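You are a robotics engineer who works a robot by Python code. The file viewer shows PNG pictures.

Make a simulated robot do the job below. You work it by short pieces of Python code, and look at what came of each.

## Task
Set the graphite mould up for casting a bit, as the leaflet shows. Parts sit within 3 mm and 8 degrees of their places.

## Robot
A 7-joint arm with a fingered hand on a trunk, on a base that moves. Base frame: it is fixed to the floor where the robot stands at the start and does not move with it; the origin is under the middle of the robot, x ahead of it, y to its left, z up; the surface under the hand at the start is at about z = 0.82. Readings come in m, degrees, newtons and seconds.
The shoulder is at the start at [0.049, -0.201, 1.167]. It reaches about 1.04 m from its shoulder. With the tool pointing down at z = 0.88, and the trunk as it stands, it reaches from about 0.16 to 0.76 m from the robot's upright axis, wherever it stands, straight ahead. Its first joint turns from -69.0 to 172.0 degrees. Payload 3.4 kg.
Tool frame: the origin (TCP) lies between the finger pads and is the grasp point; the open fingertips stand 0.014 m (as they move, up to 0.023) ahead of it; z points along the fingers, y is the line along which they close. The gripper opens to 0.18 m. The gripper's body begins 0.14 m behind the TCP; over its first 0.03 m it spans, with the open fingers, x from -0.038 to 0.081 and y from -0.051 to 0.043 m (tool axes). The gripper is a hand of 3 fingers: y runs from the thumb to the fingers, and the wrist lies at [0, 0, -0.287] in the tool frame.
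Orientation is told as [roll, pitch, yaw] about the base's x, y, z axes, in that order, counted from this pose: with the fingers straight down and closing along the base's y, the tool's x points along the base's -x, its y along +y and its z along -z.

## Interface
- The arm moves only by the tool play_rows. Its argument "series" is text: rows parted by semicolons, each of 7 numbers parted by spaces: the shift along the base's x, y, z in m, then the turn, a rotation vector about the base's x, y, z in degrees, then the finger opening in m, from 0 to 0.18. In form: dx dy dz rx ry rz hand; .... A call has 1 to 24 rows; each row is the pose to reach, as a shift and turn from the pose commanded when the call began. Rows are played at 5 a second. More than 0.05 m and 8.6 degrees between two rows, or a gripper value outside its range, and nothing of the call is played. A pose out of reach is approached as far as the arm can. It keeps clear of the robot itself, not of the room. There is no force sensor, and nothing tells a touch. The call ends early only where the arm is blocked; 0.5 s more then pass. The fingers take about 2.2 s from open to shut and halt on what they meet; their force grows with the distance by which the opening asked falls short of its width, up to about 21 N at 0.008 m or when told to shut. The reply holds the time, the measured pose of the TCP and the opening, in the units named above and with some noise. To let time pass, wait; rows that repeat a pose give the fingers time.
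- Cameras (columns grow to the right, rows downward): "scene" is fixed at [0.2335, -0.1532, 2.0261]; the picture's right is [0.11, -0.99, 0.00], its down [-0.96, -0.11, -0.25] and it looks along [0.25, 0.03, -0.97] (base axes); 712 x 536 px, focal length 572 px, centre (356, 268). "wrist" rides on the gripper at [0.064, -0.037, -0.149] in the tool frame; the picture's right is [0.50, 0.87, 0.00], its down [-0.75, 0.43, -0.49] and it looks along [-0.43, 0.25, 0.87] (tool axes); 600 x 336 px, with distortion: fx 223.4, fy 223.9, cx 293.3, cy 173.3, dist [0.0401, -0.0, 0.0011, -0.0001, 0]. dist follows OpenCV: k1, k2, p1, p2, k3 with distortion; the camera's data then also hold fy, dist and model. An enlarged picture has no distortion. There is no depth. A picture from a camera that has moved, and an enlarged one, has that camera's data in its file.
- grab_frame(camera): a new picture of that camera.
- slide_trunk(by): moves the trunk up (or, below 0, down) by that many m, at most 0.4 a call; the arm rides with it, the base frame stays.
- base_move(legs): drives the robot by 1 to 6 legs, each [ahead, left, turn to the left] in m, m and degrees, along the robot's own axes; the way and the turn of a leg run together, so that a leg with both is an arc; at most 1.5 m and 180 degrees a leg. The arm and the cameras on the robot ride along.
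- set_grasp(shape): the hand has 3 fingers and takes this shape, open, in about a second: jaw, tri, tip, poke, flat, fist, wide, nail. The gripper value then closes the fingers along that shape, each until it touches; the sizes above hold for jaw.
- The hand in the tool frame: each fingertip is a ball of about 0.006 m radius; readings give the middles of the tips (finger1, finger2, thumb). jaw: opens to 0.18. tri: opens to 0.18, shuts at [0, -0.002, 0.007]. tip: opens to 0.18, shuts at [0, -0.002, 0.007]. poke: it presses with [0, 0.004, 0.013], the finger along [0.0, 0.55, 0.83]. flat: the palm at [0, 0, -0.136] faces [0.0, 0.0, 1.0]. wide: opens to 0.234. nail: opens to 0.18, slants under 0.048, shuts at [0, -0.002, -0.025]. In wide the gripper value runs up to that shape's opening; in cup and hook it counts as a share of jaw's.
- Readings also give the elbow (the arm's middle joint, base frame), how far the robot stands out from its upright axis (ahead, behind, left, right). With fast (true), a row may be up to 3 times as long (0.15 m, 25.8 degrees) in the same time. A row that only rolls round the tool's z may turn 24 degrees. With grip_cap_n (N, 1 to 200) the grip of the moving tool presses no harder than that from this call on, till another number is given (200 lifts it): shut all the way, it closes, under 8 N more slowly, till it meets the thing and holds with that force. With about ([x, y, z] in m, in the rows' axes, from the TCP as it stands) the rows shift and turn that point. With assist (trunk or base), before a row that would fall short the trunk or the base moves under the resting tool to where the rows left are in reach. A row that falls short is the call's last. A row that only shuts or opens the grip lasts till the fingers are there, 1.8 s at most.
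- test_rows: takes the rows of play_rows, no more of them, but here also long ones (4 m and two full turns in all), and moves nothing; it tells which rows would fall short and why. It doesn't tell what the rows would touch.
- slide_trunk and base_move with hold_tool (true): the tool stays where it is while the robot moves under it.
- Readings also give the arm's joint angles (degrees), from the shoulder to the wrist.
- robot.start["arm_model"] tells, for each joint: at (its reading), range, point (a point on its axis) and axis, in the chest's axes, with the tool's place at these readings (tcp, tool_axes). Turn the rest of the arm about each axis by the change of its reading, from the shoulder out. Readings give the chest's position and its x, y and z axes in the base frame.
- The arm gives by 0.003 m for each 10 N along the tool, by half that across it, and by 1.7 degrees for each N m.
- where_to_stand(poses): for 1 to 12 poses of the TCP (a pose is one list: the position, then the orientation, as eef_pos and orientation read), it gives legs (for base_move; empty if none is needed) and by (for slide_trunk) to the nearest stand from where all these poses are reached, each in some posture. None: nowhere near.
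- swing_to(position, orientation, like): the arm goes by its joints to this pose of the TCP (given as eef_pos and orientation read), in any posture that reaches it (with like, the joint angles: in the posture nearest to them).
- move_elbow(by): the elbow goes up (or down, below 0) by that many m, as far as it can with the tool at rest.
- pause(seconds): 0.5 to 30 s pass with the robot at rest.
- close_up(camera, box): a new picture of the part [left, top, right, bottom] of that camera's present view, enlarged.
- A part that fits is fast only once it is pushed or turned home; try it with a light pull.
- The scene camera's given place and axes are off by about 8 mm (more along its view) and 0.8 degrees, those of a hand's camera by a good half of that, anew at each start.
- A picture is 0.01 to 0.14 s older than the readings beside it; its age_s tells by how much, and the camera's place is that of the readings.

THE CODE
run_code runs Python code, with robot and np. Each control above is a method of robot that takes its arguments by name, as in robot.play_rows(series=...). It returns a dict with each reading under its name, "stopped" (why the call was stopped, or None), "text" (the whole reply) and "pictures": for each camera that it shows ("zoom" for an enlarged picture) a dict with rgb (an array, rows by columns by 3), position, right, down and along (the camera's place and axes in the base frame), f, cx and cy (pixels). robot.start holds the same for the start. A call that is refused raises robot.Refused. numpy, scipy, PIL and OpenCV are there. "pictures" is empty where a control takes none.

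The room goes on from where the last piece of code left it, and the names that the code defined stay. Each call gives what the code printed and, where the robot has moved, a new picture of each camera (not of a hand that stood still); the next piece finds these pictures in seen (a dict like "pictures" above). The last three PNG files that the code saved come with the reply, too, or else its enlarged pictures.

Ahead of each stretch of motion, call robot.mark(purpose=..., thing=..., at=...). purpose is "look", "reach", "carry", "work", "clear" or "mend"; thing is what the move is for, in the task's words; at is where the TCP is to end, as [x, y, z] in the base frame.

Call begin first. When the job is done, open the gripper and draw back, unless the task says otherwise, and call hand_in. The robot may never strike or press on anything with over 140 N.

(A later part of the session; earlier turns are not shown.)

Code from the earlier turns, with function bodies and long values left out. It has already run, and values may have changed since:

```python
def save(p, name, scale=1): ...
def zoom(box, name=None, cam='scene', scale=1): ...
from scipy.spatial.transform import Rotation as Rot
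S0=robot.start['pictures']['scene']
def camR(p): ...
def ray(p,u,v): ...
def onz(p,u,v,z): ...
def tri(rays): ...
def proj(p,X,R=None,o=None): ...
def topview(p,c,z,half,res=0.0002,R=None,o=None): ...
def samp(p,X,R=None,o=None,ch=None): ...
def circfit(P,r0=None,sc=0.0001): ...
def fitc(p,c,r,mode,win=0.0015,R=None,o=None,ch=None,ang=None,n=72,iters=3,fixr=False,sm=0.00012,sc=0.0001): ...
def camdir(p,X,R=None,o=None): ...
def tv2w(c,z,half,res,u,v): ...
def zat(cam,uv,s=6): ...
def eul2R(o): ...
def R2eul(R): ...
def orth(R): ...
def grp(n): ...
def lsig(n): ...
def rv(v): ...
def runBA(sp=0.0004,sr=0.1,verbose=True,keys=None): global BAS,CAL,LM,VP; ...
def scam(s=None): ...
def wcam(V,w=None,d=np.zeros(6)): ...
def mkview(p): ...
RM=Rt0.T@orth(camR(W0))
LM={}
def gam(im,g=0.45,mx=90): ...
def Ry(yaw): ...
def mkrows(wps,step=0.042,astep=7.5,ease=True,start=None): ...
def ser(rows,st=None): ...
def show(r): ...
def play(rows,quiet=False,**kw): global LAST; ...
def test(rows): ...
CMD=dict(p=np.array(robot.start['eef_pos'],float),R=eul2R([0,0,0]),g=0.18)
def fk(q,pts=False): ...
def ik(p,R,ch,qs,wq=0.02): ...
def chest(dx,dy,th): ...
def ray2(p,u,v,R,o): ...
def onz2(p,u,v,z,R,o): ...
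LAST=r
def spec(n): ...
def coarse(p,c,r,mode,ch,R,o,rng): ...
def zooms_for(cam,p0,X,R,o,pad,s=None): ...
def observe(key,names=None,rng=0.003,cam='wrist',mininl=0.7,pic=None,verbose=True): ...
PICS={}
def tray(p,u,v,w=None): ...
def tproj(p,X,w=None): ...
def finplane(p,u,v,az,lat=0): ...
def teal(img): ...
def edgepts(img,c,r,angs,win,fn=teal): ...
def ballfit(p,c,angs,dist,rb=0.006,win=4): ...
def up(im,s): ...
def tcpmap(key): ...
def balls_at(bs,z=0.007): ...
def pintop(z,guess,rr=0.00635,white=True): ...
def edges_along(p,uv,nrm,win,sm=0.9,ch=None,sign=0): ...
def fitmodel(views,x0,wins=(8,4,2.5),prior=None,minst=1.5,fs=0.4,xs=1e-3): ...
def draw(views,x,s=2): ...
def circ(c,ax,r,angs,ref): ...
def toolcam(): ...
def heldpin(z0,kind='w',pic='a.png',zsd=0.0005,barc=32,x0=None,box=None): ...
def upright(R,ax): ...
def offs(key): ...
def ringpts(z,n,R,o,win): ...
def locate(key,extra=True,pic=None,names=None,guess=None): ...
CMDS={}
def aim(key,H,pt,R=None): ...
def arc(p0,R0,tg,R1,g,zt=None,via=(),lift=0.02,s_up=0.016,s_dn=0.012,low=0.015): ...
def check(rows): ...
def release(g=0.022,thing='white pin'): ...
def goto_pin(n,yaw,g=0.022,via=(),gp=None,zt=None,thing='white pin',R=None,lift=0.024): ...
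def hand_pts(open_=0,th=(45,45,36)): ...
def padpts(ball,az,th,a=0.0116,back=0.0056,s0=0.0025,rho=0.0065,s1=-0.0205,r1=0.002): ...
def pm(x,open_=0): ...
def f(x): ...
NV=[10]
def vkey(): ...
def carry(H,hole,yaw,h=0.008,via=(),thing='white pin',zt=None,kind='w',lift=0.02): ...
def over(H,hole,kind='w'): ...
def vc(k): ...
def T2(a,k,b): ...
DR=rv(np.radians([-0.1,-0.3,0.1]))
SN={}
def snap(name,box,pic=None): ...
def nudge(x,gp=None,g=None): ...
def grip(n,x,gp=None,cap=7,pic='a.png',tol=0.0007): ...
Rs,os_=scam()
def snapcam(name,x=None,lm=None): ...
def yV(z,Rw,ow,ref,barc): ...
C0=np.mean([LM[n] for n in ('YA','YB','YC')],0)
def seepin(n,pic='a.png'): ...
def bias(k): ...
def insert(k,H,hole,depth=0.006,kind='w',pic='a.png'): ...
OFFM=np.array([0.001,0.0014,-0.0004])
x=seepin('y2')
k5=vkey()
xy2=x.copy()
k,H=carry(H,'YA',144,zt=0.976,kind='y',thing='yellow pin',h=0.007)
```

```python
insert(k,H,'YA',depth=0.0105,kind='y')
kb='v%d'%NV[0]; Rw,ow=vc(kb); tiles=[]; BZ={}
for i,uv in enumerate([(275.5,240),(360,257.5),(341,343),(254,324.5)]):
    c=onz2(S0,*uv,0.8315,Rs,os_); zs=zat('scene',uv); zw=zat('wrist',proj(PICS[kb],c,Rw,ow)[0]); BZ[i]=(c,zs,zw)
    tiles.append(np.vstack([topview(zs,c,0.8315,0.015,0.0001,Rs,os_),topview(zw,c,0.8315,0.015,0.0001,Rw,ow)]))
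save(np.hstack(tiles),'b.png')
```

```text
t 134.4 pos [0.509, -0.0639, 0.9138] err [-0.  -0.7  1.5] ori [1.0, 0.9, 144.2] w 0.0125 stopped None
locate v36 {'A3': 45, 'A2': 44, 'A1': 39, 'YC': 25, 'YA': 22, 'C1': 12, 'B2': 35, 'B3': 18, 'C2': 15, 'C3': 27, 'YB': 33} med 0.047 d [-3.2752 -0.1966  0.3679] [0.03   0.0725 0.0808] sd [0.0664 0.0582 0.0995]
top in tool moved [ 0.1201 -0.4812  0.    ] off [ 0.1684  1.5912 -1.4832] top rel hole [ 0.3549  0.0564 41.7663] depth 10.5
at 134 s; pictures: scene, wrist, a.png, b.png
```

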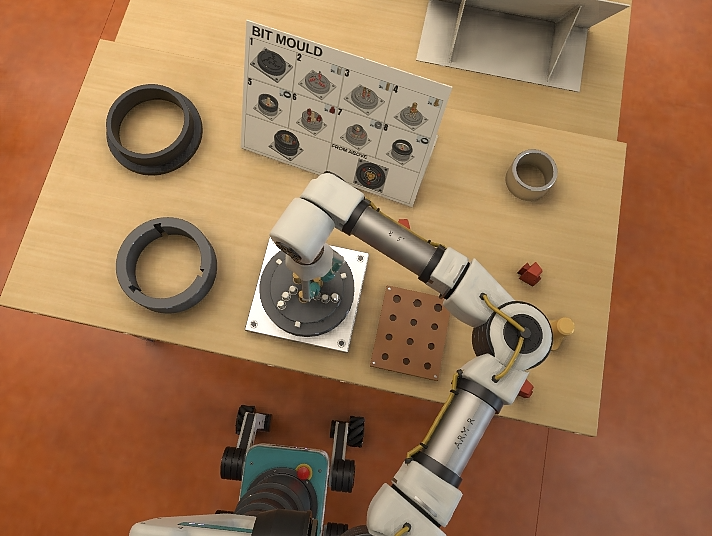

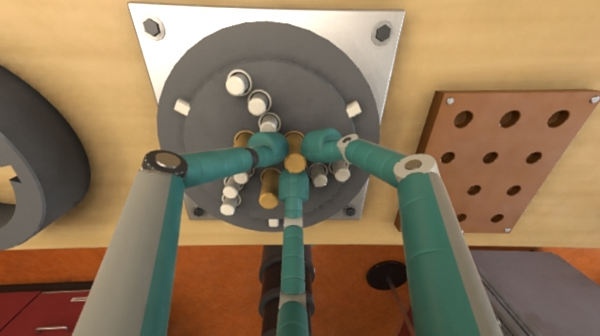

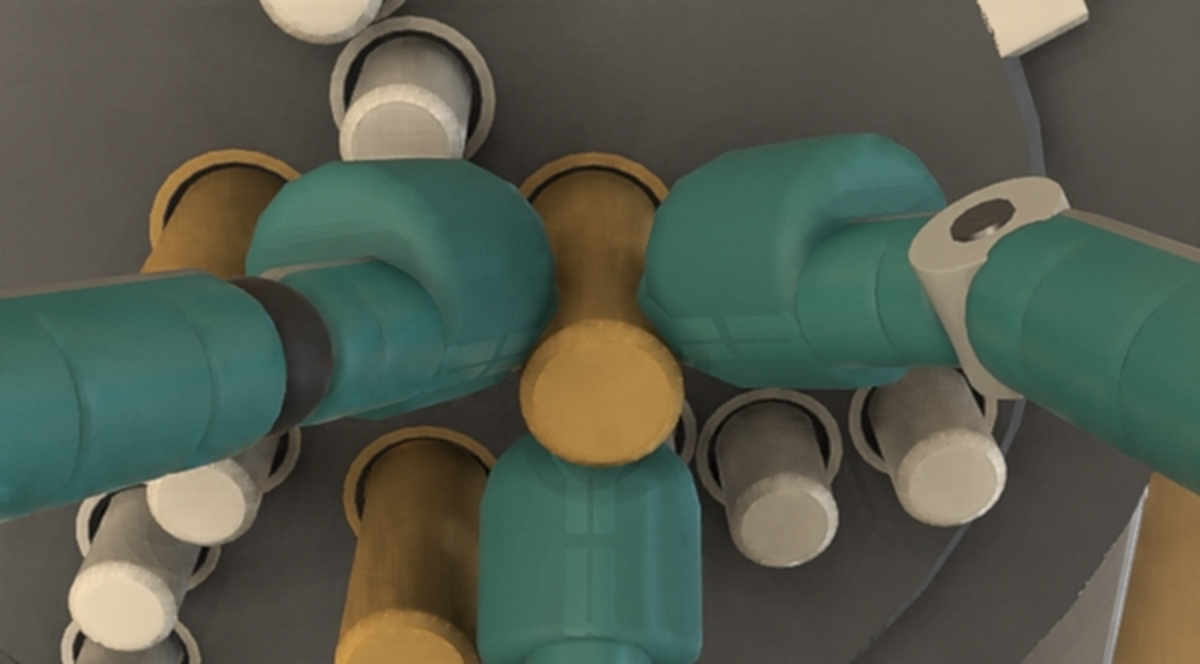

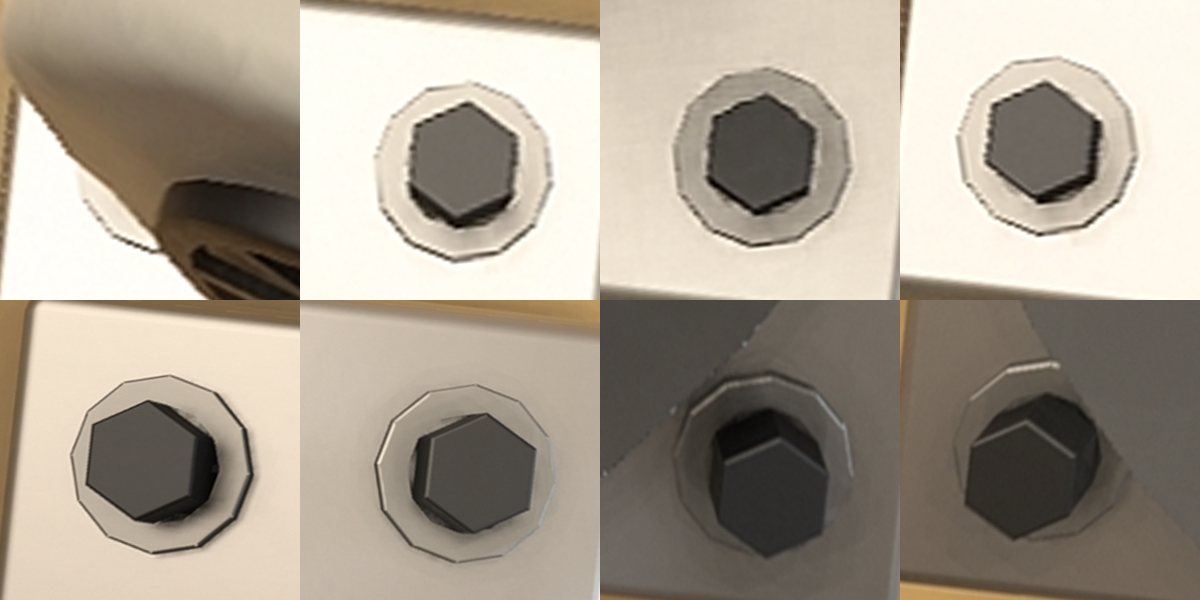

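```python
for i,uv in enumerate([(163,165),(165,172),(163,158),(148,147)]):
    LM['b%d'%i]=tv2w(BZ[i][0],0.8315,0.015,0.0001,*uv); print(LM['b%d'%i],np.linalg.norm(LM['b%d'%i][:2]-C0[:2]),np.degrees(np.arctan2(*(LM['b%d'%i]-C0)[1::-1])))
Ra,oa=snapcam('core_a',np.array([0.4936,0.8583,1.6543])*1e-3,'w9'); Rb,ob=snapcam('core_b',xy2*[0.85,0.85,1],'y2')
core_src=r'''
def coreoutline(x,z,part):
    """x: cx,cy,az,rc(corner centre radius),rr(rounding); part: list of (kind,index)"""
    P=[];T=[]
    for kind,i in part:
        a=x[2]+i*2*np.pi/3; c=np.array([x[0]+x[3]*np.cos(a),x[1]+x[3]*np.sin(a),z])
        if kind=='c':
            p,t=circ(c,[0,0,1],x[4],np.arange(-55,56,10),[np.cos(a),np.sin(a),0])
        else:
            b=a+2*np.pi/3; c2=np.array([x[0]+x[3]*np.cos(b),x[1]+x[3]*np.sin(b),z]); n=np.array([np.cos(a+np.pi/3),np.sin(a+np.pi/3),0])
            u=np.linspace(0.03,0.97,14)[:,None]; p=c+(c2-c)*u+n*x[4]; t=np.tile((c2-c)/np.linalg.norm(c2-c),(14,1))
        P.append(p);T.append(t)
    return np.vstack(P),np.vstack(T)
ALLC=[(k,i) for i in range(3) for k in 'ce']
'''
exec(core_src)
x0=np.array([0.4618,-0.5674,np.radians(66),0.024,0.012])
V=[]
for p,R,o in ((SN['core_a']['z'],Ra,oa),(SN['core_b']['z'],Rb,ob)):
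    V+=[(p,R,o,lambda x:coreoutline(x,0.834,ALLC)),(p,R,o,lambda x:coreoutline(x,0.8198,ALLC)),(p,R,o,lambda x:circ([x[0],x[1],0.913],[0,0,1],0.0175,np.arange(0,360,8),[1,0,0])),(p,R,o,lambda x:circ([x[0],x[1],0.917],[0,0,1],0.0135,np.arange(0,360,8),[1,0,0])),(p,R,o,lambda x:circ([x[0],x[1],0.834],[0,0,1],0.0175,np.arange(0,360,8),[1,0,0]))]
save(np.vstack(draw(V,x0)),'a.png')
```

```text
[0.6029 0.0402 0.8315] 0.13428430473237743 38.69658282488107
[ 0.5821 -0.1487  0.8315] 0.13442412199183032 -51.34987066749716
[ 0.3935 -0.1276  0.8315] 0.13408575256952157 -141.27254519307562
[0.4144 0.0609 0.8315] 0.13401479015421824 128.67297729330605
at 134 s; pictures: a.png
```

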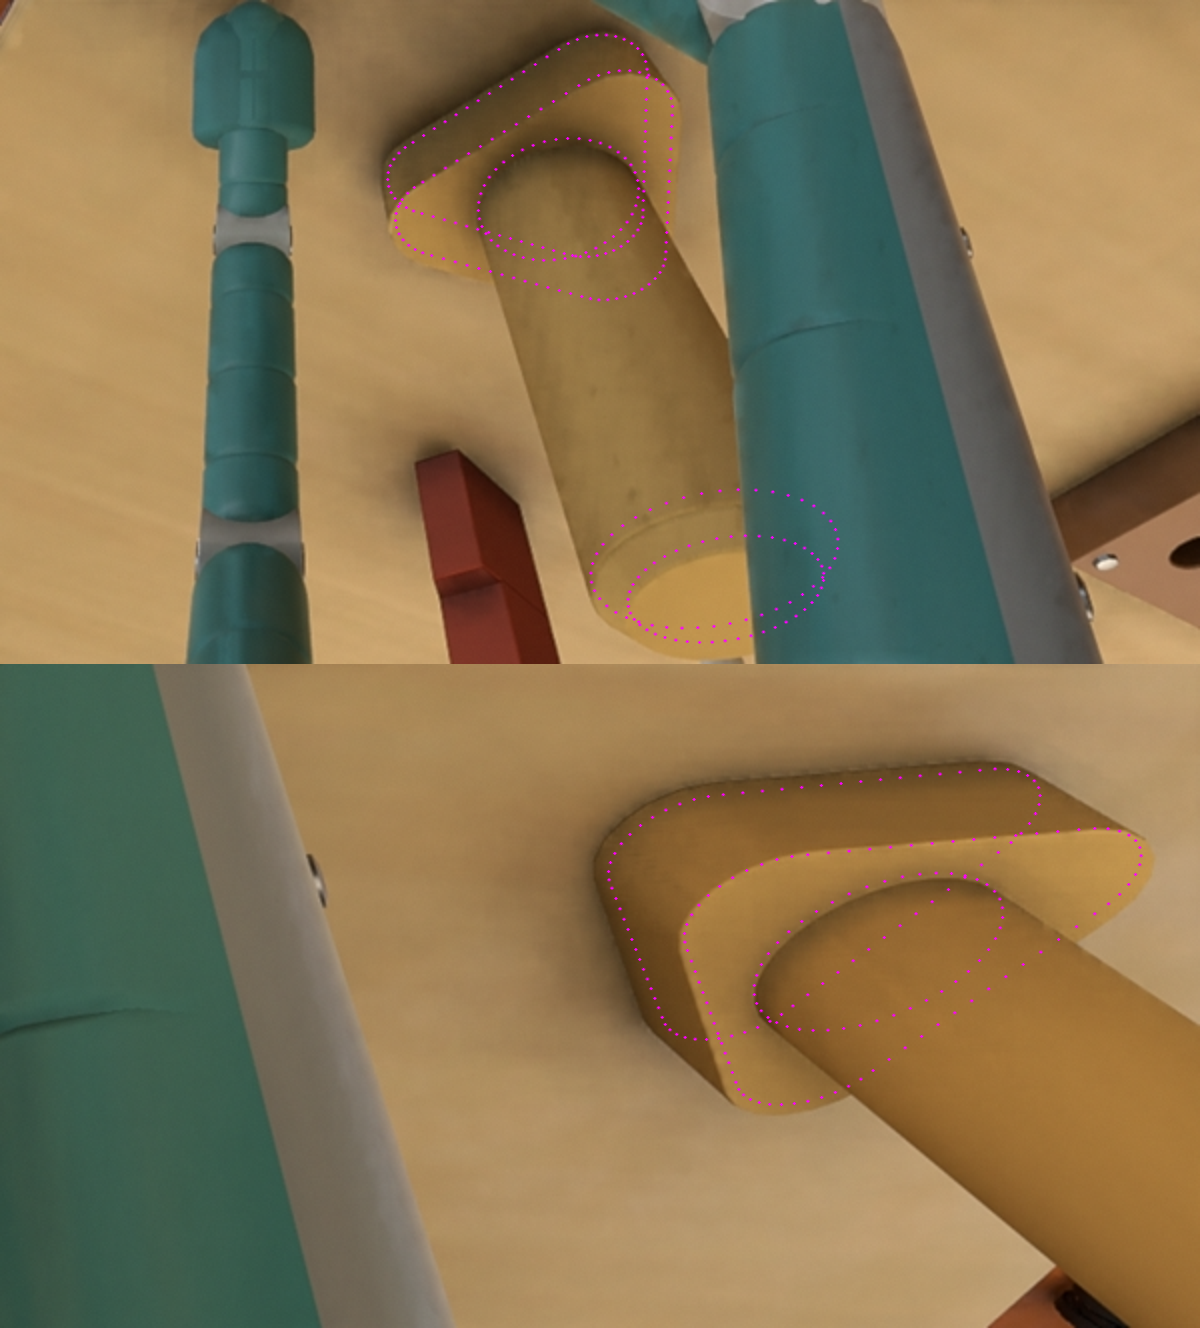

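```python
release(0.026,'yellow pin')
tg=np.array([0.4615,-0.5675,0.9135])+[0.001,0.0008,-0.0007]; R=DR@Ry(150)
W=arc(CMD['p'],CMD['R'],tg,R,0.026,zt=0.965,lift=0.024,low=0.02)
W=[(w[0],w[1],(0.026 if i<2 else 0.054),*w[3:]) for i,w in enumerate(W)]
rows=mkrows(W); check(rows)
robot.mark(purpose='reach',thing='sand core',at=tg.tolist())
r=play(rows); print(r['joint angles'],r['fingertips'])
zc=zoom([213,85,373,215],'a.png',cam='wrist',scale=2)
zoom([270,245,350,320],'c.png',scale=1.0)
```

```text
t 139.6 pos [0.4622, -0.5688, 0.9127] err [-0.3 -2.1 -0.1] ori [0.2, 0.2, 150.3] w 0.0534 stopped None
[85.3, 85.7, -77.9, 84.0, -91.6, 92.8, -62.1] [[0.0295, 0.0178, 0.0075], [-0.0291, 0.0174, 0.0084], [0.0002, -0.033, 0.0069]]
at 140 s; pictures: scene, wrist, a.png, c.png
```

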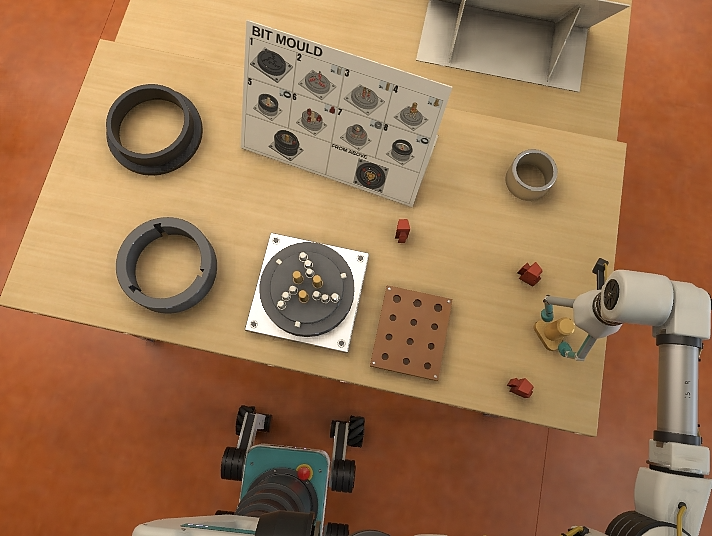

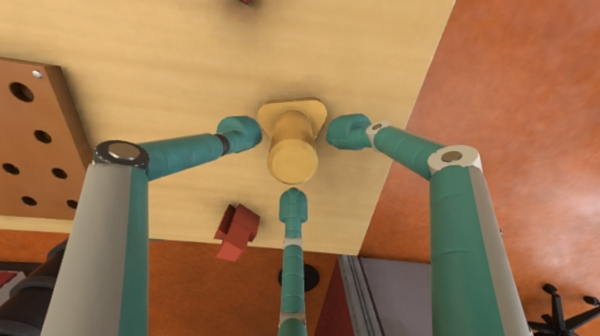

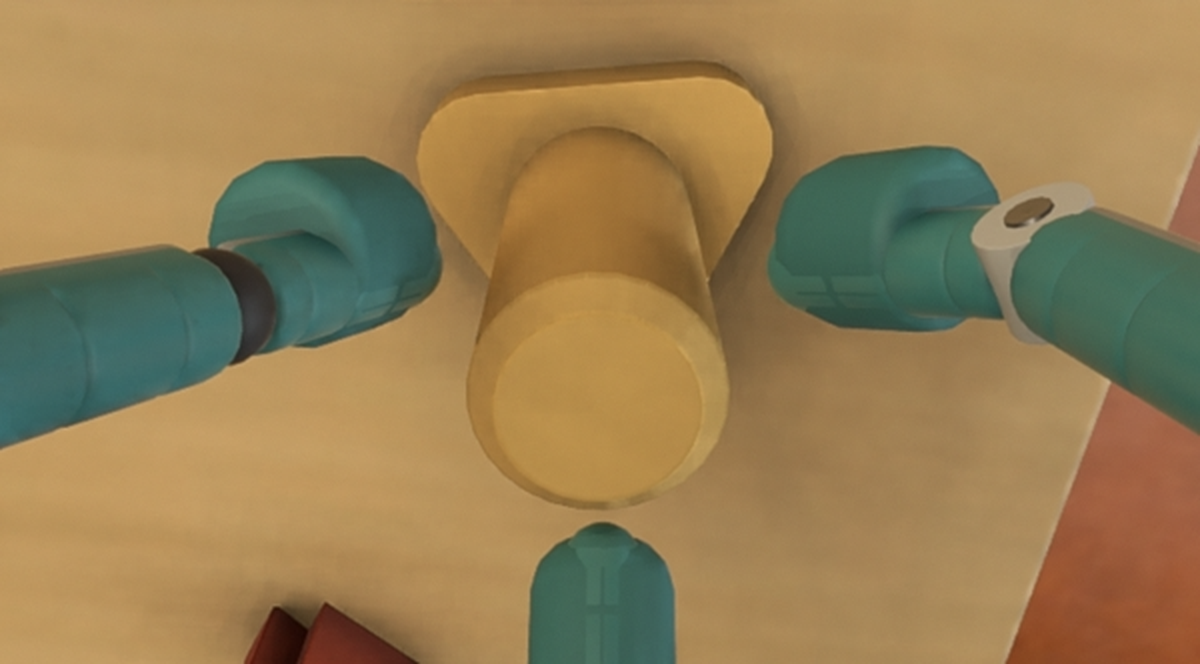

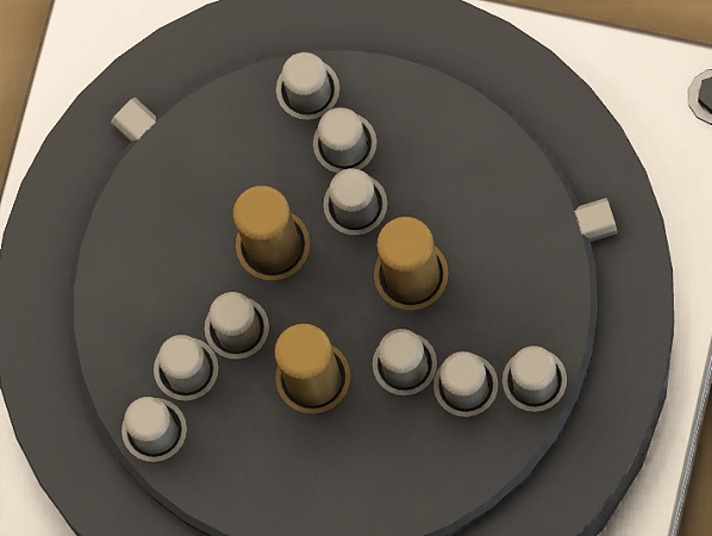

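```python
zm=zoom([247,243,365,332])
for n in LM:
    if grp(n)=='m':
        h=0.0172 if n[0]!='Y' else 0.0375; c=LM[n]+[0,0,h]
        f=fitc(zm,c,0.0064 if n[0]!='Y' else 0.0079,'in',0.0009,Rs,os_,[1,0,0],sc=0.00015)
        d=(f['c']-c)[:2]; s=(c-os_)[:2]/(os_[2]-c[2]); print(n,d*1e3,round(f['inl'],2),'as height',round(d@s/(s@s)*1e3+h*1e3,1))
zs=zat('scene',(558,333)); zc=zoom([228,92,358,190],cam='wrist'); Rc,o=toolcam()
Vw=mkview(zc); Rt=Vw['R']@RM.T; pT=CMD['p']-[0.001,0.0008,-0.0007]
def mk(fn): return lambda x:(lambda PT:(PT[0]-x[10:13],PT[1]))(fn(x))
cam0=pT+Rt@o; ref=(cam0-[0.4615,-0.5675,0])*[1,1,0]; refs=(os_-[0.4615,-0.5675,0])*[1,1,0]
cr=lambda x,z,r,a,rf:circ([x[0],x[1],z],[0,0,1],r,a,rf)
V=[(zc,Rt@Rc,cam0,mk(lambda x:coreoutline(x,x[5],[('c',0),('c',2),('e',2)]))),
   (zc,Rt@Rc,cam0,mk(lambda x:coreoutline(x,0.8198,[('e',2)]))),
   (zc,Rt@Rc,cam0,mk(lambda x:cr(x,x[5],x[6],np.arange(-70,71,5),ref))),
   (zc,Rt@Rc,cam0,mk(lambda x:cr(x,x[7],x[6],np.arange(0,360,5),ref))),
   (zc,Rt@Rc,cam0,mk(lambda x:cr(x,x[9],x[8],np.arange(0,360,5),ref))),
   (zs,Rs,os_,lambda x:coreoutline(x,x[5],[('c',0),('c',1),('e',0)])),
   (zs,Rs,os_,lambda x:cr(x,x[5],x[6],np.arange(-70,71,5),refs)),
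   (zs,Rs,os_,lambda x:cr(x,x[7],x[6],np.arange(0,360,5),refs)),
   (zs,Rs,os_,lambda x:cr(x,x[9],x[8],np.arange(0,360,5),refs)),
   (SN['core_b']['z'],Rb,ob,lambda x:coreoutline(x,x[5],[('c',0),('e',0),('e',2)]))]
x0=np.r_[0.4615,-0.5675,np.radians(65),0.024,0.013,0.8345,0.017,0.916,0.0135,0.9195,0,0,0]
XC,info=fitmodel(V,x0,wins=(10,6,3,2),prior=lambda x:x[10:13]/0.002); print(XC*1e3,np.degrees(XC[2]),info)
ims=draw(V,XC); save(ims[0],'a.png'); save(ims[1],'b.png')
print('stem in tool',Rt.T@(np.r_[XC[:2],XC[7]]-(pT+XC[10:13]))*1e3)
```

```text
A3 [-0.2412 -0.2476] 0.89 as height 16.2
A2 [-0.5152  0.1295] 0.92 as height 15.7
A1 [-0.1905 -0.061 ] 0.93 as height 16.5
B1 [-0.0149  0.1681] 0.94 as height 17.4
B2 [-0.3385  0.1379] 0.92 as height 15.9
B3 [-0.2068 -0.0742] 0.92 as height 16.2
C1 [ 0.1469 -0.1567] 0.9 as height 17.4
C2 [-0.1598 -0.3823] 0.86 as height 15.8
C3 [-0.3328  0.0787] 0.9 as height 16.3
YA [-0.1769 -0.303 ] 0.99 as height 36.4
YB [-0.5879 -0.094 ] 1.0 as height 35.1
YC [-0.0835  0.1113] 1.0 as height 37.4
[ 462.6986 -567.4192 1132.258    23.3915   13.6921  835.9189   17.8393  914.4775   14.1272  919.8903   -0.6496   -0.8976   -2.7608] 64.87360582222495 [(36, 38, 0.19), (14, 14, 0.17), (26, 29, 0.2), (68, 72, 0.33), (34, 72, 0.8), (36, 38, 0.15), (28, 29, 0.19), (60, 72, 0.47), (61, 72, 0.47), (21, 40, 0.24)]
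stem in tool [ 1.1445 -1.7575 -3.7348]
at 140 s; pictures: a.png, b.png
```

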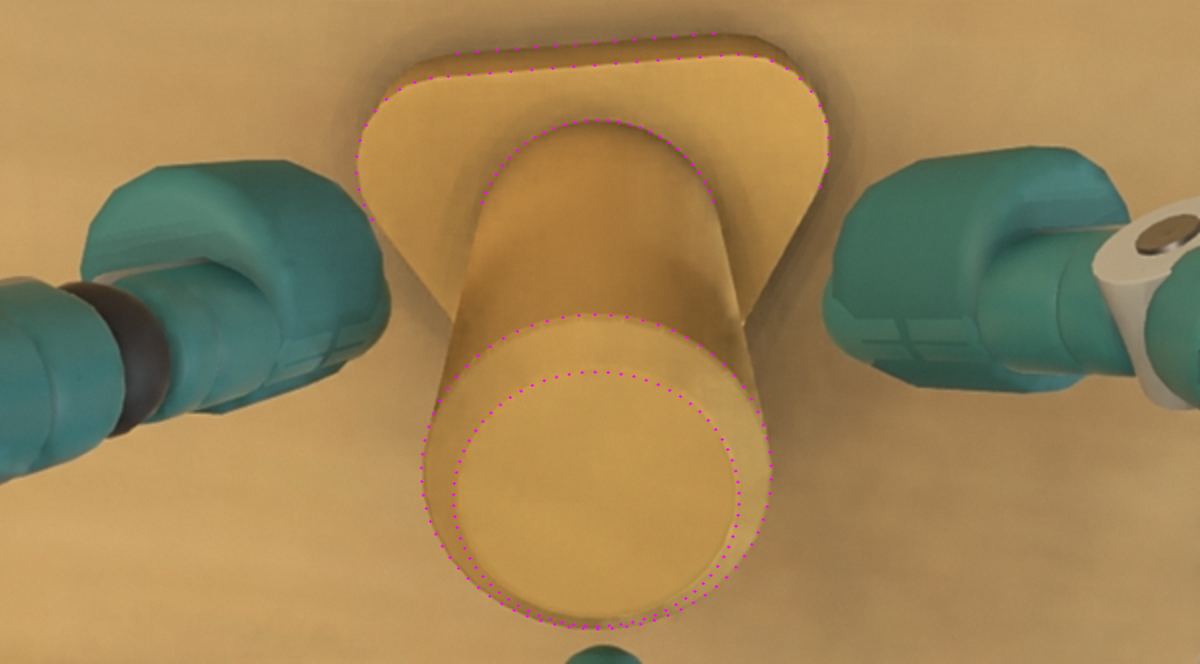

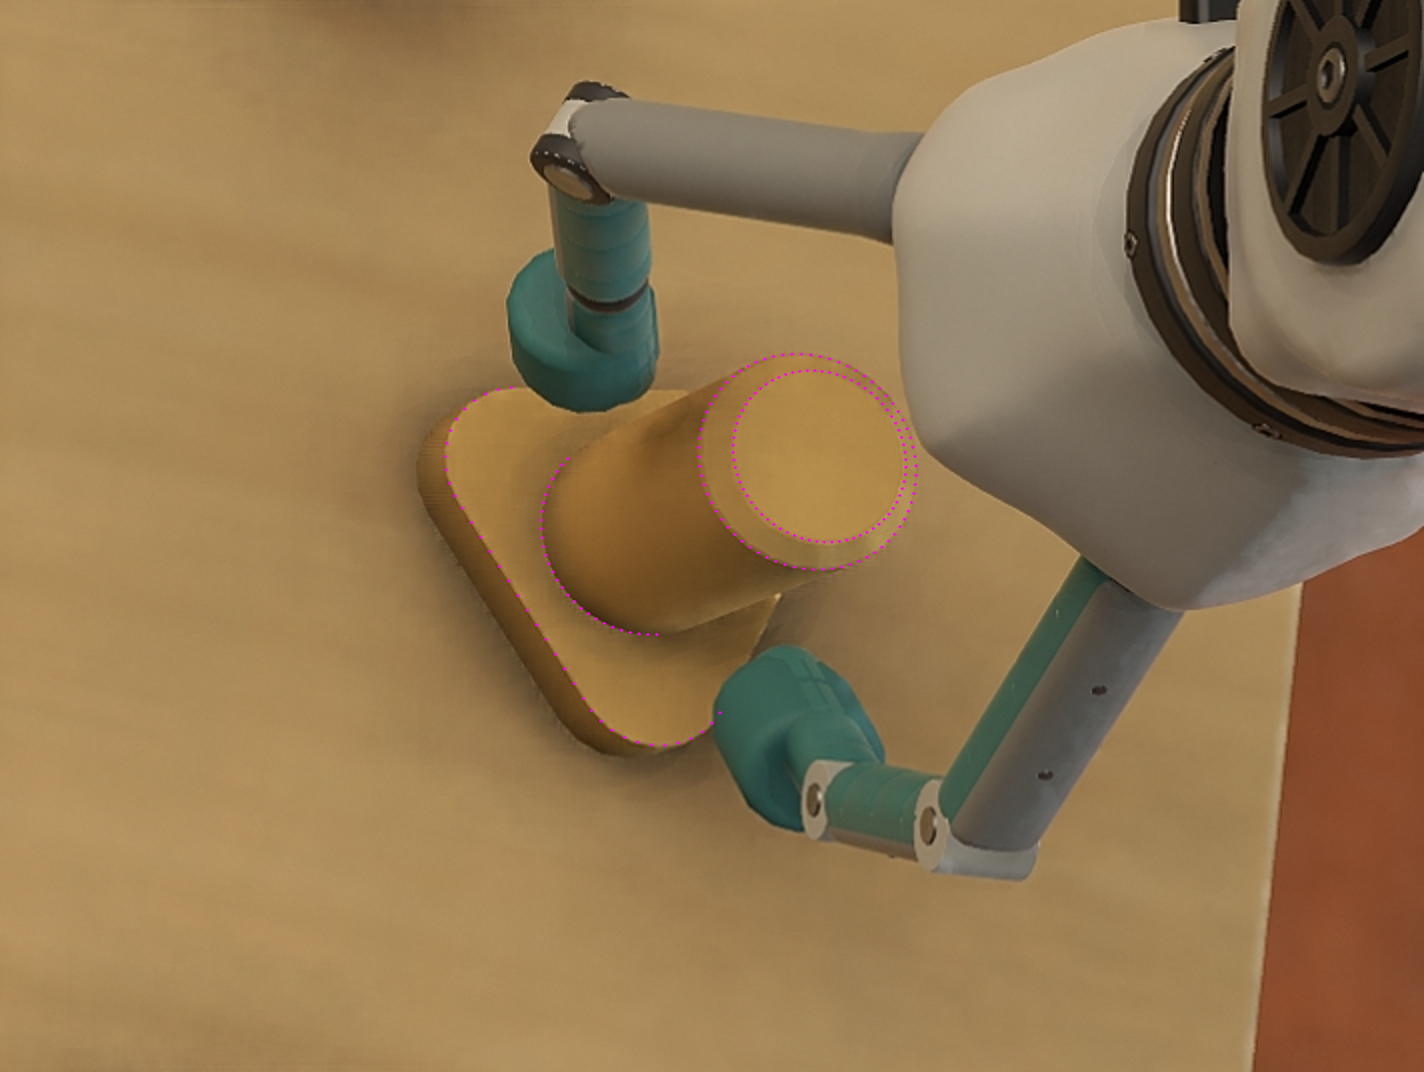

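```python
V2=V[:4]+V[5:]
XC,info=fitmodel(V2,np.r_[XC[:7],0.916,XC[8],0.921,XC[10:12],0],wins=(6,3,2),prior=lambda x:np.r_[x[10:12]/0.002,np.full(100,x[12]/0.0007*0.05)]); print(XC*1e3,np.degrees(XC[2]),info)
xs=Rt.T@(np.r_[XC[:2],XC[7]]-(pT+XC[10:13])); print('stem in tool',xs*1e3)
d=CMD['R']@((xs-[0,0.0002,0])*[1,1,0]); tg=CMD['p']+d
r=play([(tg,CMD['R'],0.046),(tg,CMD['R'],0.041),(tg,CMD['R'],0.0)],grip_cap_n=14); print(r['fingertips'])
CORE=dict(rc=XC[3],rr=XC[4],hb=XC[5]-0.8198,rs=XC[6],hr=XC[7]-0.8198)
# core pose in the tool frame: foot's underside centre, rotation (body z up)
p_t=Rt.T@(np.r_[XC[:2],0.8198]-(pT+XC[10:13]+d)); R_t=Rt.T@rv([0,0,XC[2]])
def heldcore(H,pic='a.png',wins=(10,5,3,2)):
    z=zoom([228,92,358,190],cam='wrist'); Rc,o=toolcam(); Q=CORE; xx=[0,0,0,Q['rc'],Q['rr']]
    pose=lambda x:(H['p']+x[:3],rv(x[3:6]*10)@H['R'])
    def tf(PT):
        def fn(x):
            p,R=pose(x); return PT[0]@R.T+p,PT[1]@R.T
        return fn
    rf=H['R'].T@(o-H['p'])*[1,1,0]
    V=[(z,Rc,o,tf(coreoutline(xx,Q['hb'],[('c',0),('c',2),('e',2)]))),(z,Rc,o,tf(circ([0,0,Q['hb']],[0,0,1],Q['rs'],np.arange(-60,61,5),rf))),(z,Rc,o,tf(circ([0,0,Q['hr']],[0,0,1],Q['rs'],np.r_[-50:51:5,100:261:5],rf)))]
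    x,info=fitmodel(V,np.zeros(6),wins=wins,prior=lambda x:np.full(100,x[2]/0.0002*0.05))
    p,R=pose(x); save(draw(V,x)[0],pic); print('core foot in tool',p*1e3,'tilt',np.degrees(R[:2,2]),'moved',x[:3]*1e3,np.degrees(x[3:6]*10),info)
    return dict(p=p,R=R)
HC=heldcore(dict(p=p_t,R=R_t))
```

```text
[ 462.7248 -567.4358 1132.0143   23.4246   13.7532  836.0325   17.9056  914.919    14.1428  918.4033   -0.344    -0.9144   -1.6839] 64.85964050412038 [(36, 38, 0.19), (14, 14, 0.22), (26, 29, 0.18), (68, 72, 0.36), (37, 38, 0.19), (28, 29, 0.23), (63, 72, 0.4), (59, 72, 0.45), (24, 40, 0.23)]
stem in tool [ 0.8976 -1.6206 -3.1008]
t 142.2 pos [0.4638, -0.5647, 0.9115] err [-0.4  0.9 -1.3] ori [0.1, 0.3, 150.3] w 0.0328 stopped None
[[0.0207, 0.0113, 0.007], [-0.0187, 0.0113, 0.0061], [-0.0003, -0.0185, 0.0061]]
core foot in tool [-0.4211  0.8866 91.2981] tilt [0.4232 1.3013] moved [ 0.2368  0.9219 -0.7227] [ 1.161  -0.0298  0.011 ] [(37, 38, 0.17), (25, 25, 0.17), (51, 54, 0.4)]
at 142 s; pictures: scene, wrist, a.png
```

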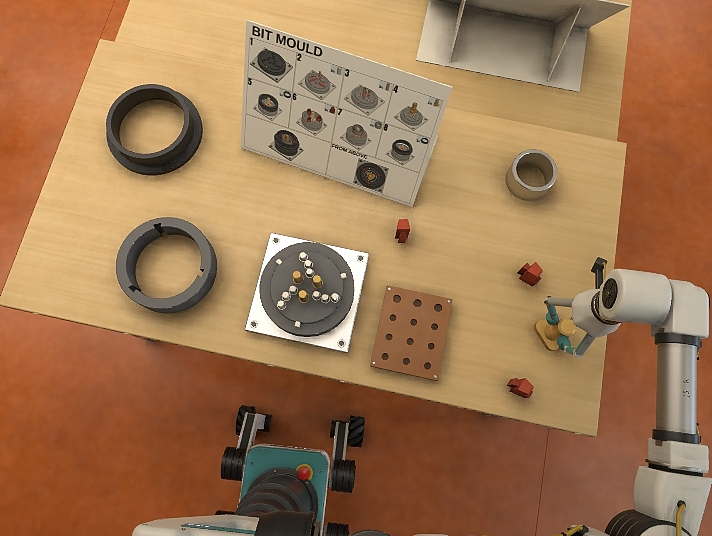

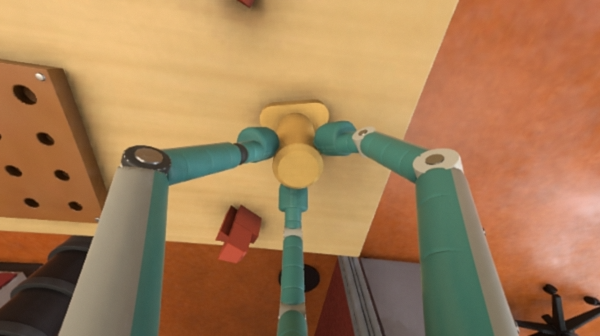

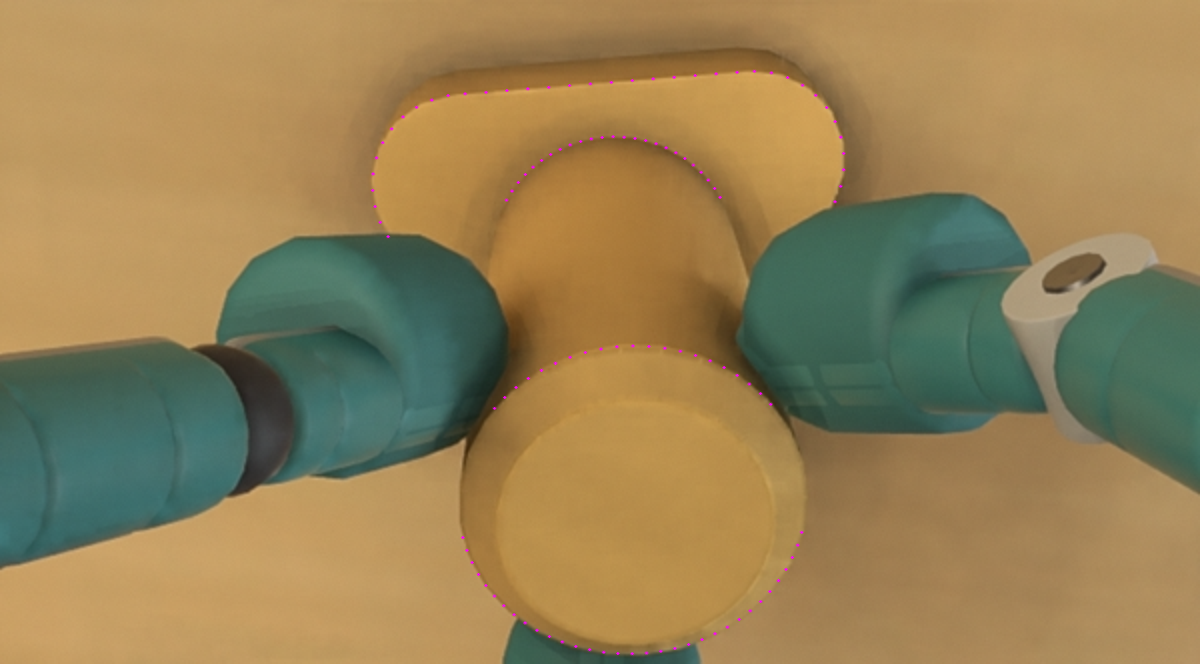

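```python
AZ=53.63
def place_cmd(Hh,pt,az,k=None):
    Rw_=rv([0,0,np.radians(az)])@Hh['R'].T
    if k is None: return np.array(pt)-Rw_@Hh['p']+OFFM, DR@Rw_
    p,Rt=tcpmap(k); c=CMDS[k]; return np.array(pt)-Rw_@Hh['p']+(c['p']-p), c['R']@Rt.T@Rw_
DR=rv(np.radians([-0.05,-0.05,0.0])); OFFM=np.array([0.001,0.0014,-0.0008])
tg,Rn=place_cmd(HC,C0+[0,0,0.038+0.007],AZ); print(tg,R2eul(Rn))
rows=mkrows(arc(CMD['p'],CMD['R'],tg,Rn,0.0,zt=1.028,lift=0.015,low=0.008,s_dn=0.008),step=0.036); check(rows)
robot.mark(purpose='carry',thing='sand core',at=(tg-[0,0,0.014]).tolist())
r=play(rows); print(len(rows),r['joint angles'],r['fingertips'])
k=vkey(); p,Rt=locate(k); HC=heldcore(HC)
Rb_=Rt@HC['R']; print('off',offs(k)[0]*1e3,'foot rel',(p+Rt@HC['p']-C0)*1e3,'euler',Rot.from_matrix(Rb_).as_euler('xyz',degrees=True))
```

```text
[ 0.5009 -0.04    1.0071] [  1.3064   0.4937 139.0261]
t 147.0 pos [0.5019, -0.0404, 1.0082] err [ 1.  -0.4  1.1] ori [1.3, 0.6, 139.0] w 0.032 stopped None
21 [101.8, 29.8, -84.5, 95.0, -82.9, 100.1, 17.0] [[0.0207, 0.0113, 0.007], [-0.0187, 0.0113, 0.0061], [0.0003, -0.0188, 0.0061]]
locate v37 {'A3': 47, 'A2': 44, 'A1': 43, 'YC': 22, 'YA': 23, 'B2': 11, 'B3': 36} med 0.025 d [-2.5039 -0.4591 -0.1084] [-0.0248  0.0278 -0.0773] sd [0.2004 0.1946 0.1659]
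core foot in tool [-0.5403  1.3125 91.1508] tilt [0.5775 0.7666] moved [-0.1192  0.4259 -0.1474] [-0.5414 -0.168   0.7571] [(37, 38, 0.2), (23, 25, 0.17), (51, 54, 0.24)]
off [-0.0828  1.158  -0.9509] foot rel [ 1.0048 -0.2739 45.3091] euler [-0.0627  0.5512 52.7994]
at 147 s; pictures: scene, wrist, a.png
```

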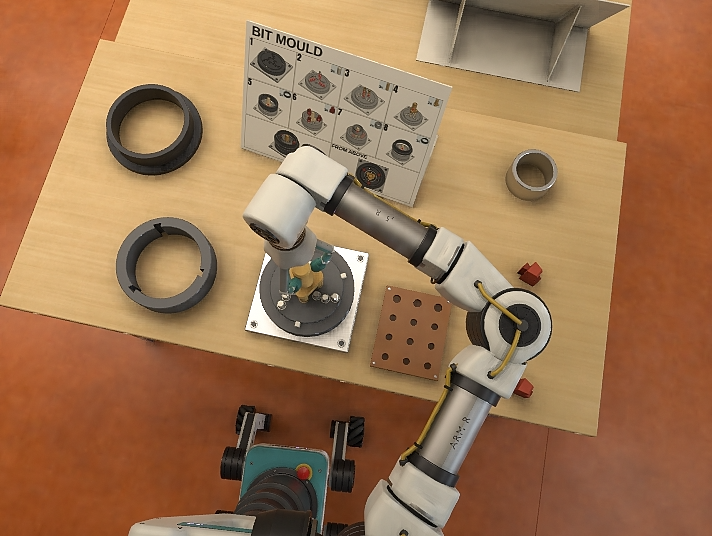

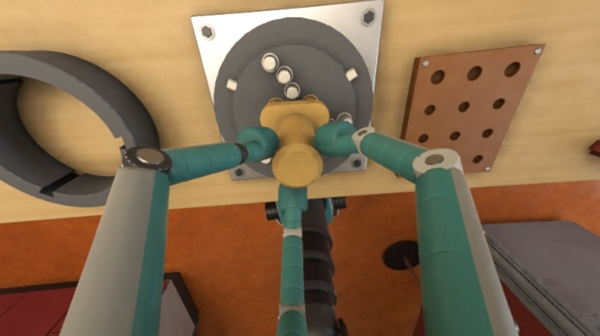

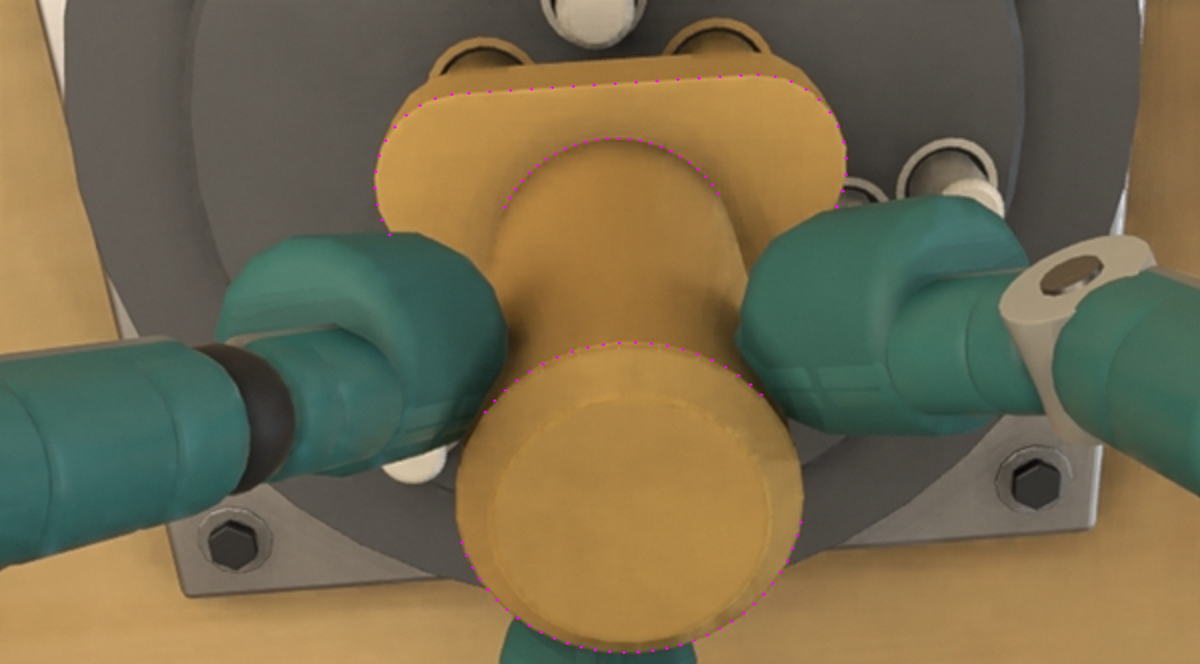

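```python
def corestate():
    global HC
    k=vkey(); p,Rt=locate(k); HC=heldcore(HC,wins=(6,3,2)); Rb_=Rt@HC['R']
    print('off',offs(k)[0]*1e3,'foot rel',(p+Rt@HC['p']-C0)*1e3,'euler',Rot.from_matrix(Rb_).as_euler('xyz',degrees=True)); return k
tg,Rn=place_cmd(HC,C0+bias(k)*0.7,AZ,k)
r=play([(tg+[0,0,h],Rn,0) for h in (0.043,0.0405,0.0385,0.0363,0.034)]); print(r['fingertips'])
k=corestate()
```

```text
t 148.4 pos [0.4997, -0.04, 0.995] err [-0.1  0.2 -0.8] ori [0.7, 0.4, 139.8] w 0.0319 stopped None
[[0.0207, 0.0113, 0.007], [-0.0187, 0.0113, 0.0061], [0.0, -0.0189, 0.0057]]
locate v38 {'A3': 49, 'A2': 44, 'A1': 41, 'YC': 18, 'YA': 17, 'B3': 29, 'C3': 6} med 0.026 d [-2.8475  0.0924 -0.9332] [-0.0003  0.0074  0.0558] sd [0.169  0.1659 0.1749]
core foot in tool [-0.4996  1.4283 91.1672] tilt [0.6044 0.7615] moved [0.0408 0.1158 0.0164] [-0.0017 -0.0225 -0.336 ] [(36, 38, 0.18), (24, 25, 0.18), (52, 54, 0.22)]
off [0.3157 1.2675 0.2422] foot rel [-0.0093  0.0894 32.7897] euler [ 0.057  -0.0557 53.9437]
at 148 s; pictures: scene, wrist, a.png
```

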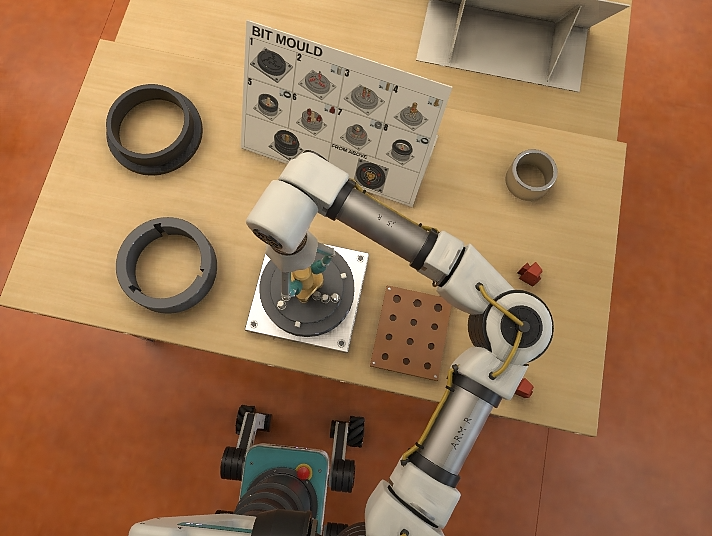

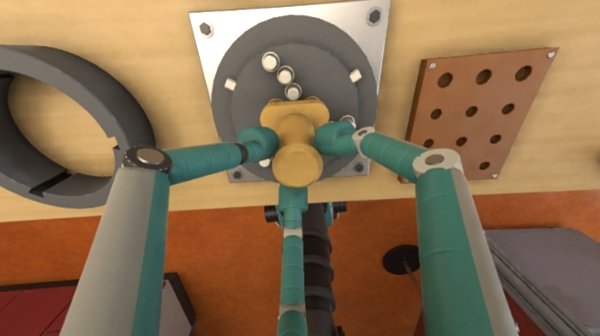

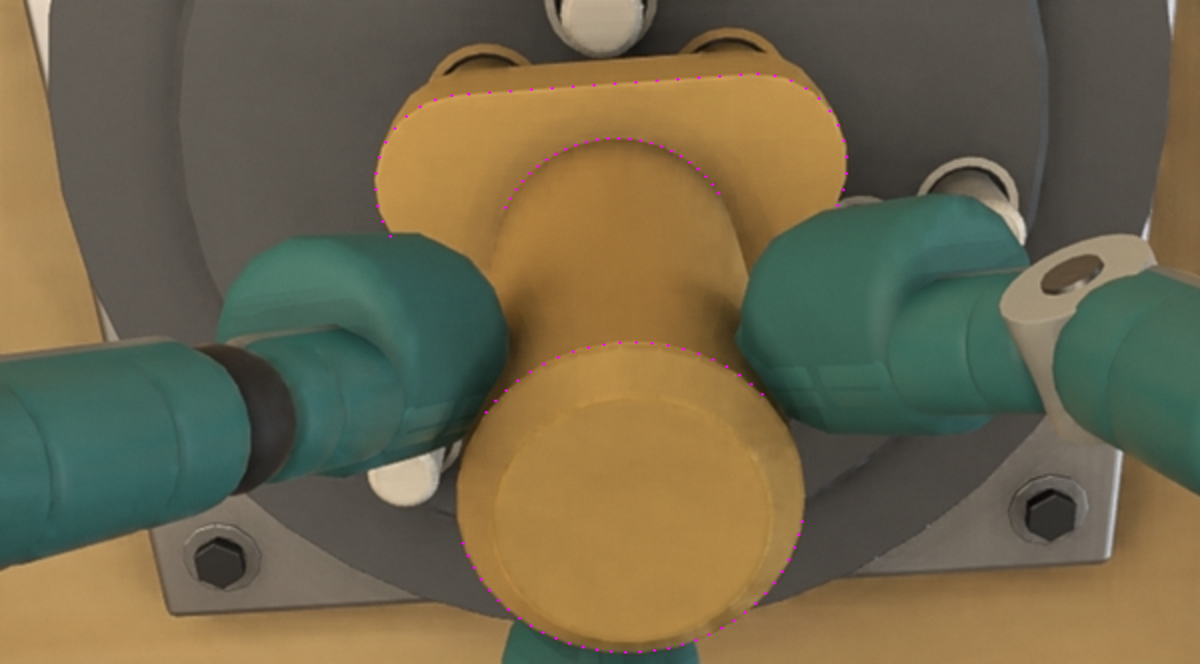

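```python
p0=CMD['p'].copy()
r=play([(p0-[0,0,h],CMD['R'],0) for h in (0.002,0.0042)]); print(r['fingertips'])
k=corestate()
```

```text
t 149.2 pos [0.501, -0.0418, 0.9905] err [ 1.2 -1.6 -1.1] ori [0.7, 0.4, 139.8] w 0.0319 stopped None
[[0.0207, 0.0113, 0.007], [-0.0187, 0.0113, 0.0061], [0.0, -0.0189, 0.0057]]
locate v39 {'A3': 46, 'A2': 43, 'A1': 41, 'YC': 13, 'YA': 11, 'B3': 27, 'C3': 9} med 0.025 d [-3.9698 -0.8045 -0.2674] [-0.0063  0.0104  0.055 ] sd [0.1641 0.1609 0.1789]
core foot in tool [-0.5315  1.4141 91.1803] tilt [0.6222 0.7732] moved [-0.0319 -0.0142  0.0131] [ 0.0117 -0.0179  0.0068] [(36, 38, 0.19), (23, 25, 0.15), (54, 54, 0.22)]
off [0.5842 1.7732 0.19  ] foot rel [-0.0203 -0.358  28.624 ] euler [-0.0555 -0.1834 53.909 ]
at 149 s; pictures: scene, wrist, a.png
```

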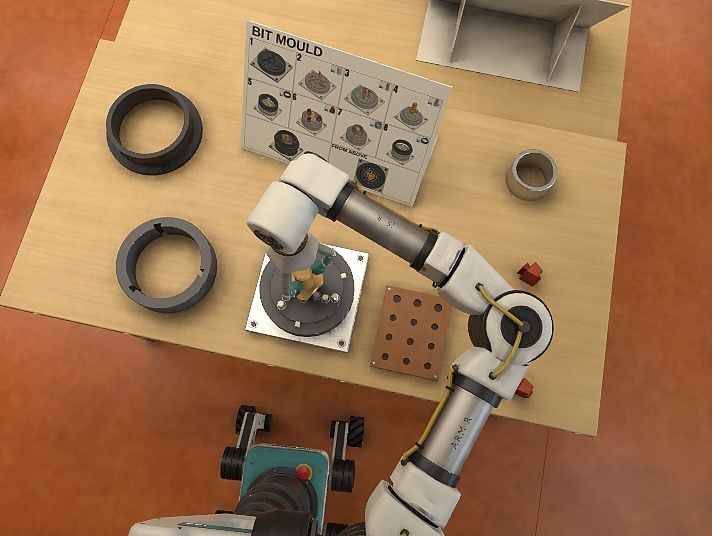

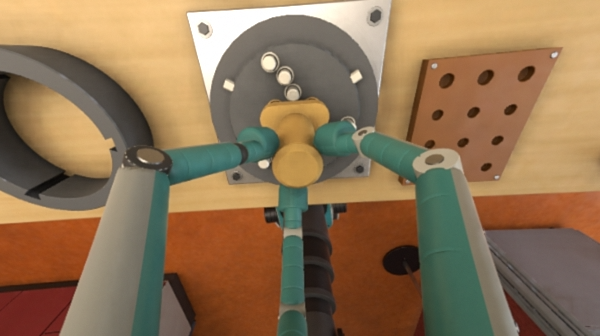

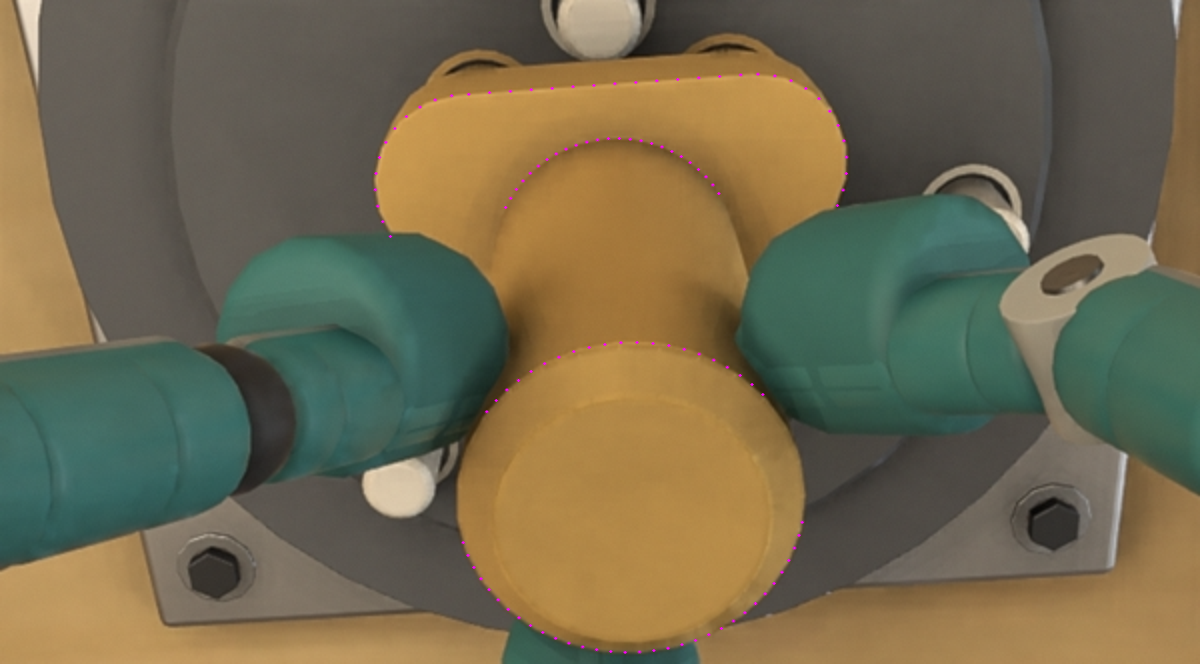

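```python
p0=CMD['p'].copy()
r=play([(p0-[0,0,0.0022],CMD['R'],0)]); k=corestate()
snap('ring_c',[0,40,190,230])
release(0.054,'sand core'); print(LAST['fingertips'])
k=vkey(); p,Rt=locate(k)
z=zoom([228,92,358,190],cam='wrist'); Rw,ow=vc(k); ref=(ow-C0)*[1,1,0]; Q=CORE
V=[(z,Rw,ow,lambda x:coreoutline([x[0],x[1],x[3],Q['rc'],Q['rr']],x[2]+Q['hb'],[('c',0),('c',2),('e',2)])),(z,Rw,ow,lambda x:circ([x[0],x[1],x[2]+Q['hb']],[0,0,1],Q['rs'],np.arange(-60,61,5),ref)),(z,Rw,ow,lambda x:circ([x[0],x[1],x[2]+Q['hr']],[0,0,1],Q['rs'],np.r_[-50:51:5,100:261:5],ref))]
x,info=fitmodel(V,[C0[0],C0[1],C0[2]+0.028,np.radians(AZ)],wins=(8,4,2)); print((x[:3]-C0)*1e3,np.degrees(x[3]),info); save(draw(V,x)[0],'a.png')
```

```text
t 149.6 pos [0.501, -0.0417, 0.9901] err [ 1.2 -1.5  0.7] ori [0.6, 0.4, 139.8] w 0.032 stopped None
locate v40 {'A3': 48, 'A2': 44, 'A1': 39, 'YC': 12, 'YA': 11, 'B3': 26, 'C3': 10} med 0.029 d [-3.9053 -0.8897 -0.3189] [-0.0071  0.0191  0.0549] sd [0.1677 0.1603 0.1817]
core foot in tool [-0.5442  1.6463 90.947 ] tilt [0.598  0.6273] moved [-0.0128  0.2322 -0.2332] [-0.1459  0.0242  0.0004] [(36, 38, 0.2), (24, 25, 0.19), (53, 54, 0.21)]
off [ 0.5073  1.7627 -1.511 ] foot rel [-0.0485 -0.4564 28.3582] euler [-0.0763 -0.0854 53.905 ]
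[[0.0291, 0.0161, 0.007], [-0.0291, 0.0163, 0.0073], [0.0, -0.0335, 0.0068]]
locate v41 {'A3': 46, 'A2': 44, 'A1': 39, 'YC': 13, 'YA': 11, 'B2': 5, 'C2': 18, 'C3': 28} med 0.026 d [-3.0335 -1.3114 -1.0612] [-0.0014  0.0275  0.0044] sd [0.1637 0.1585 0.17  ]
[ 0.0412 -0.51   28.4164] 53.95474226505851 [(38, 38, 0.05), (24, 25, 0.18), (47, 54, 0.38)]
at 151 s; pictures: scene, wrist, a.png
```

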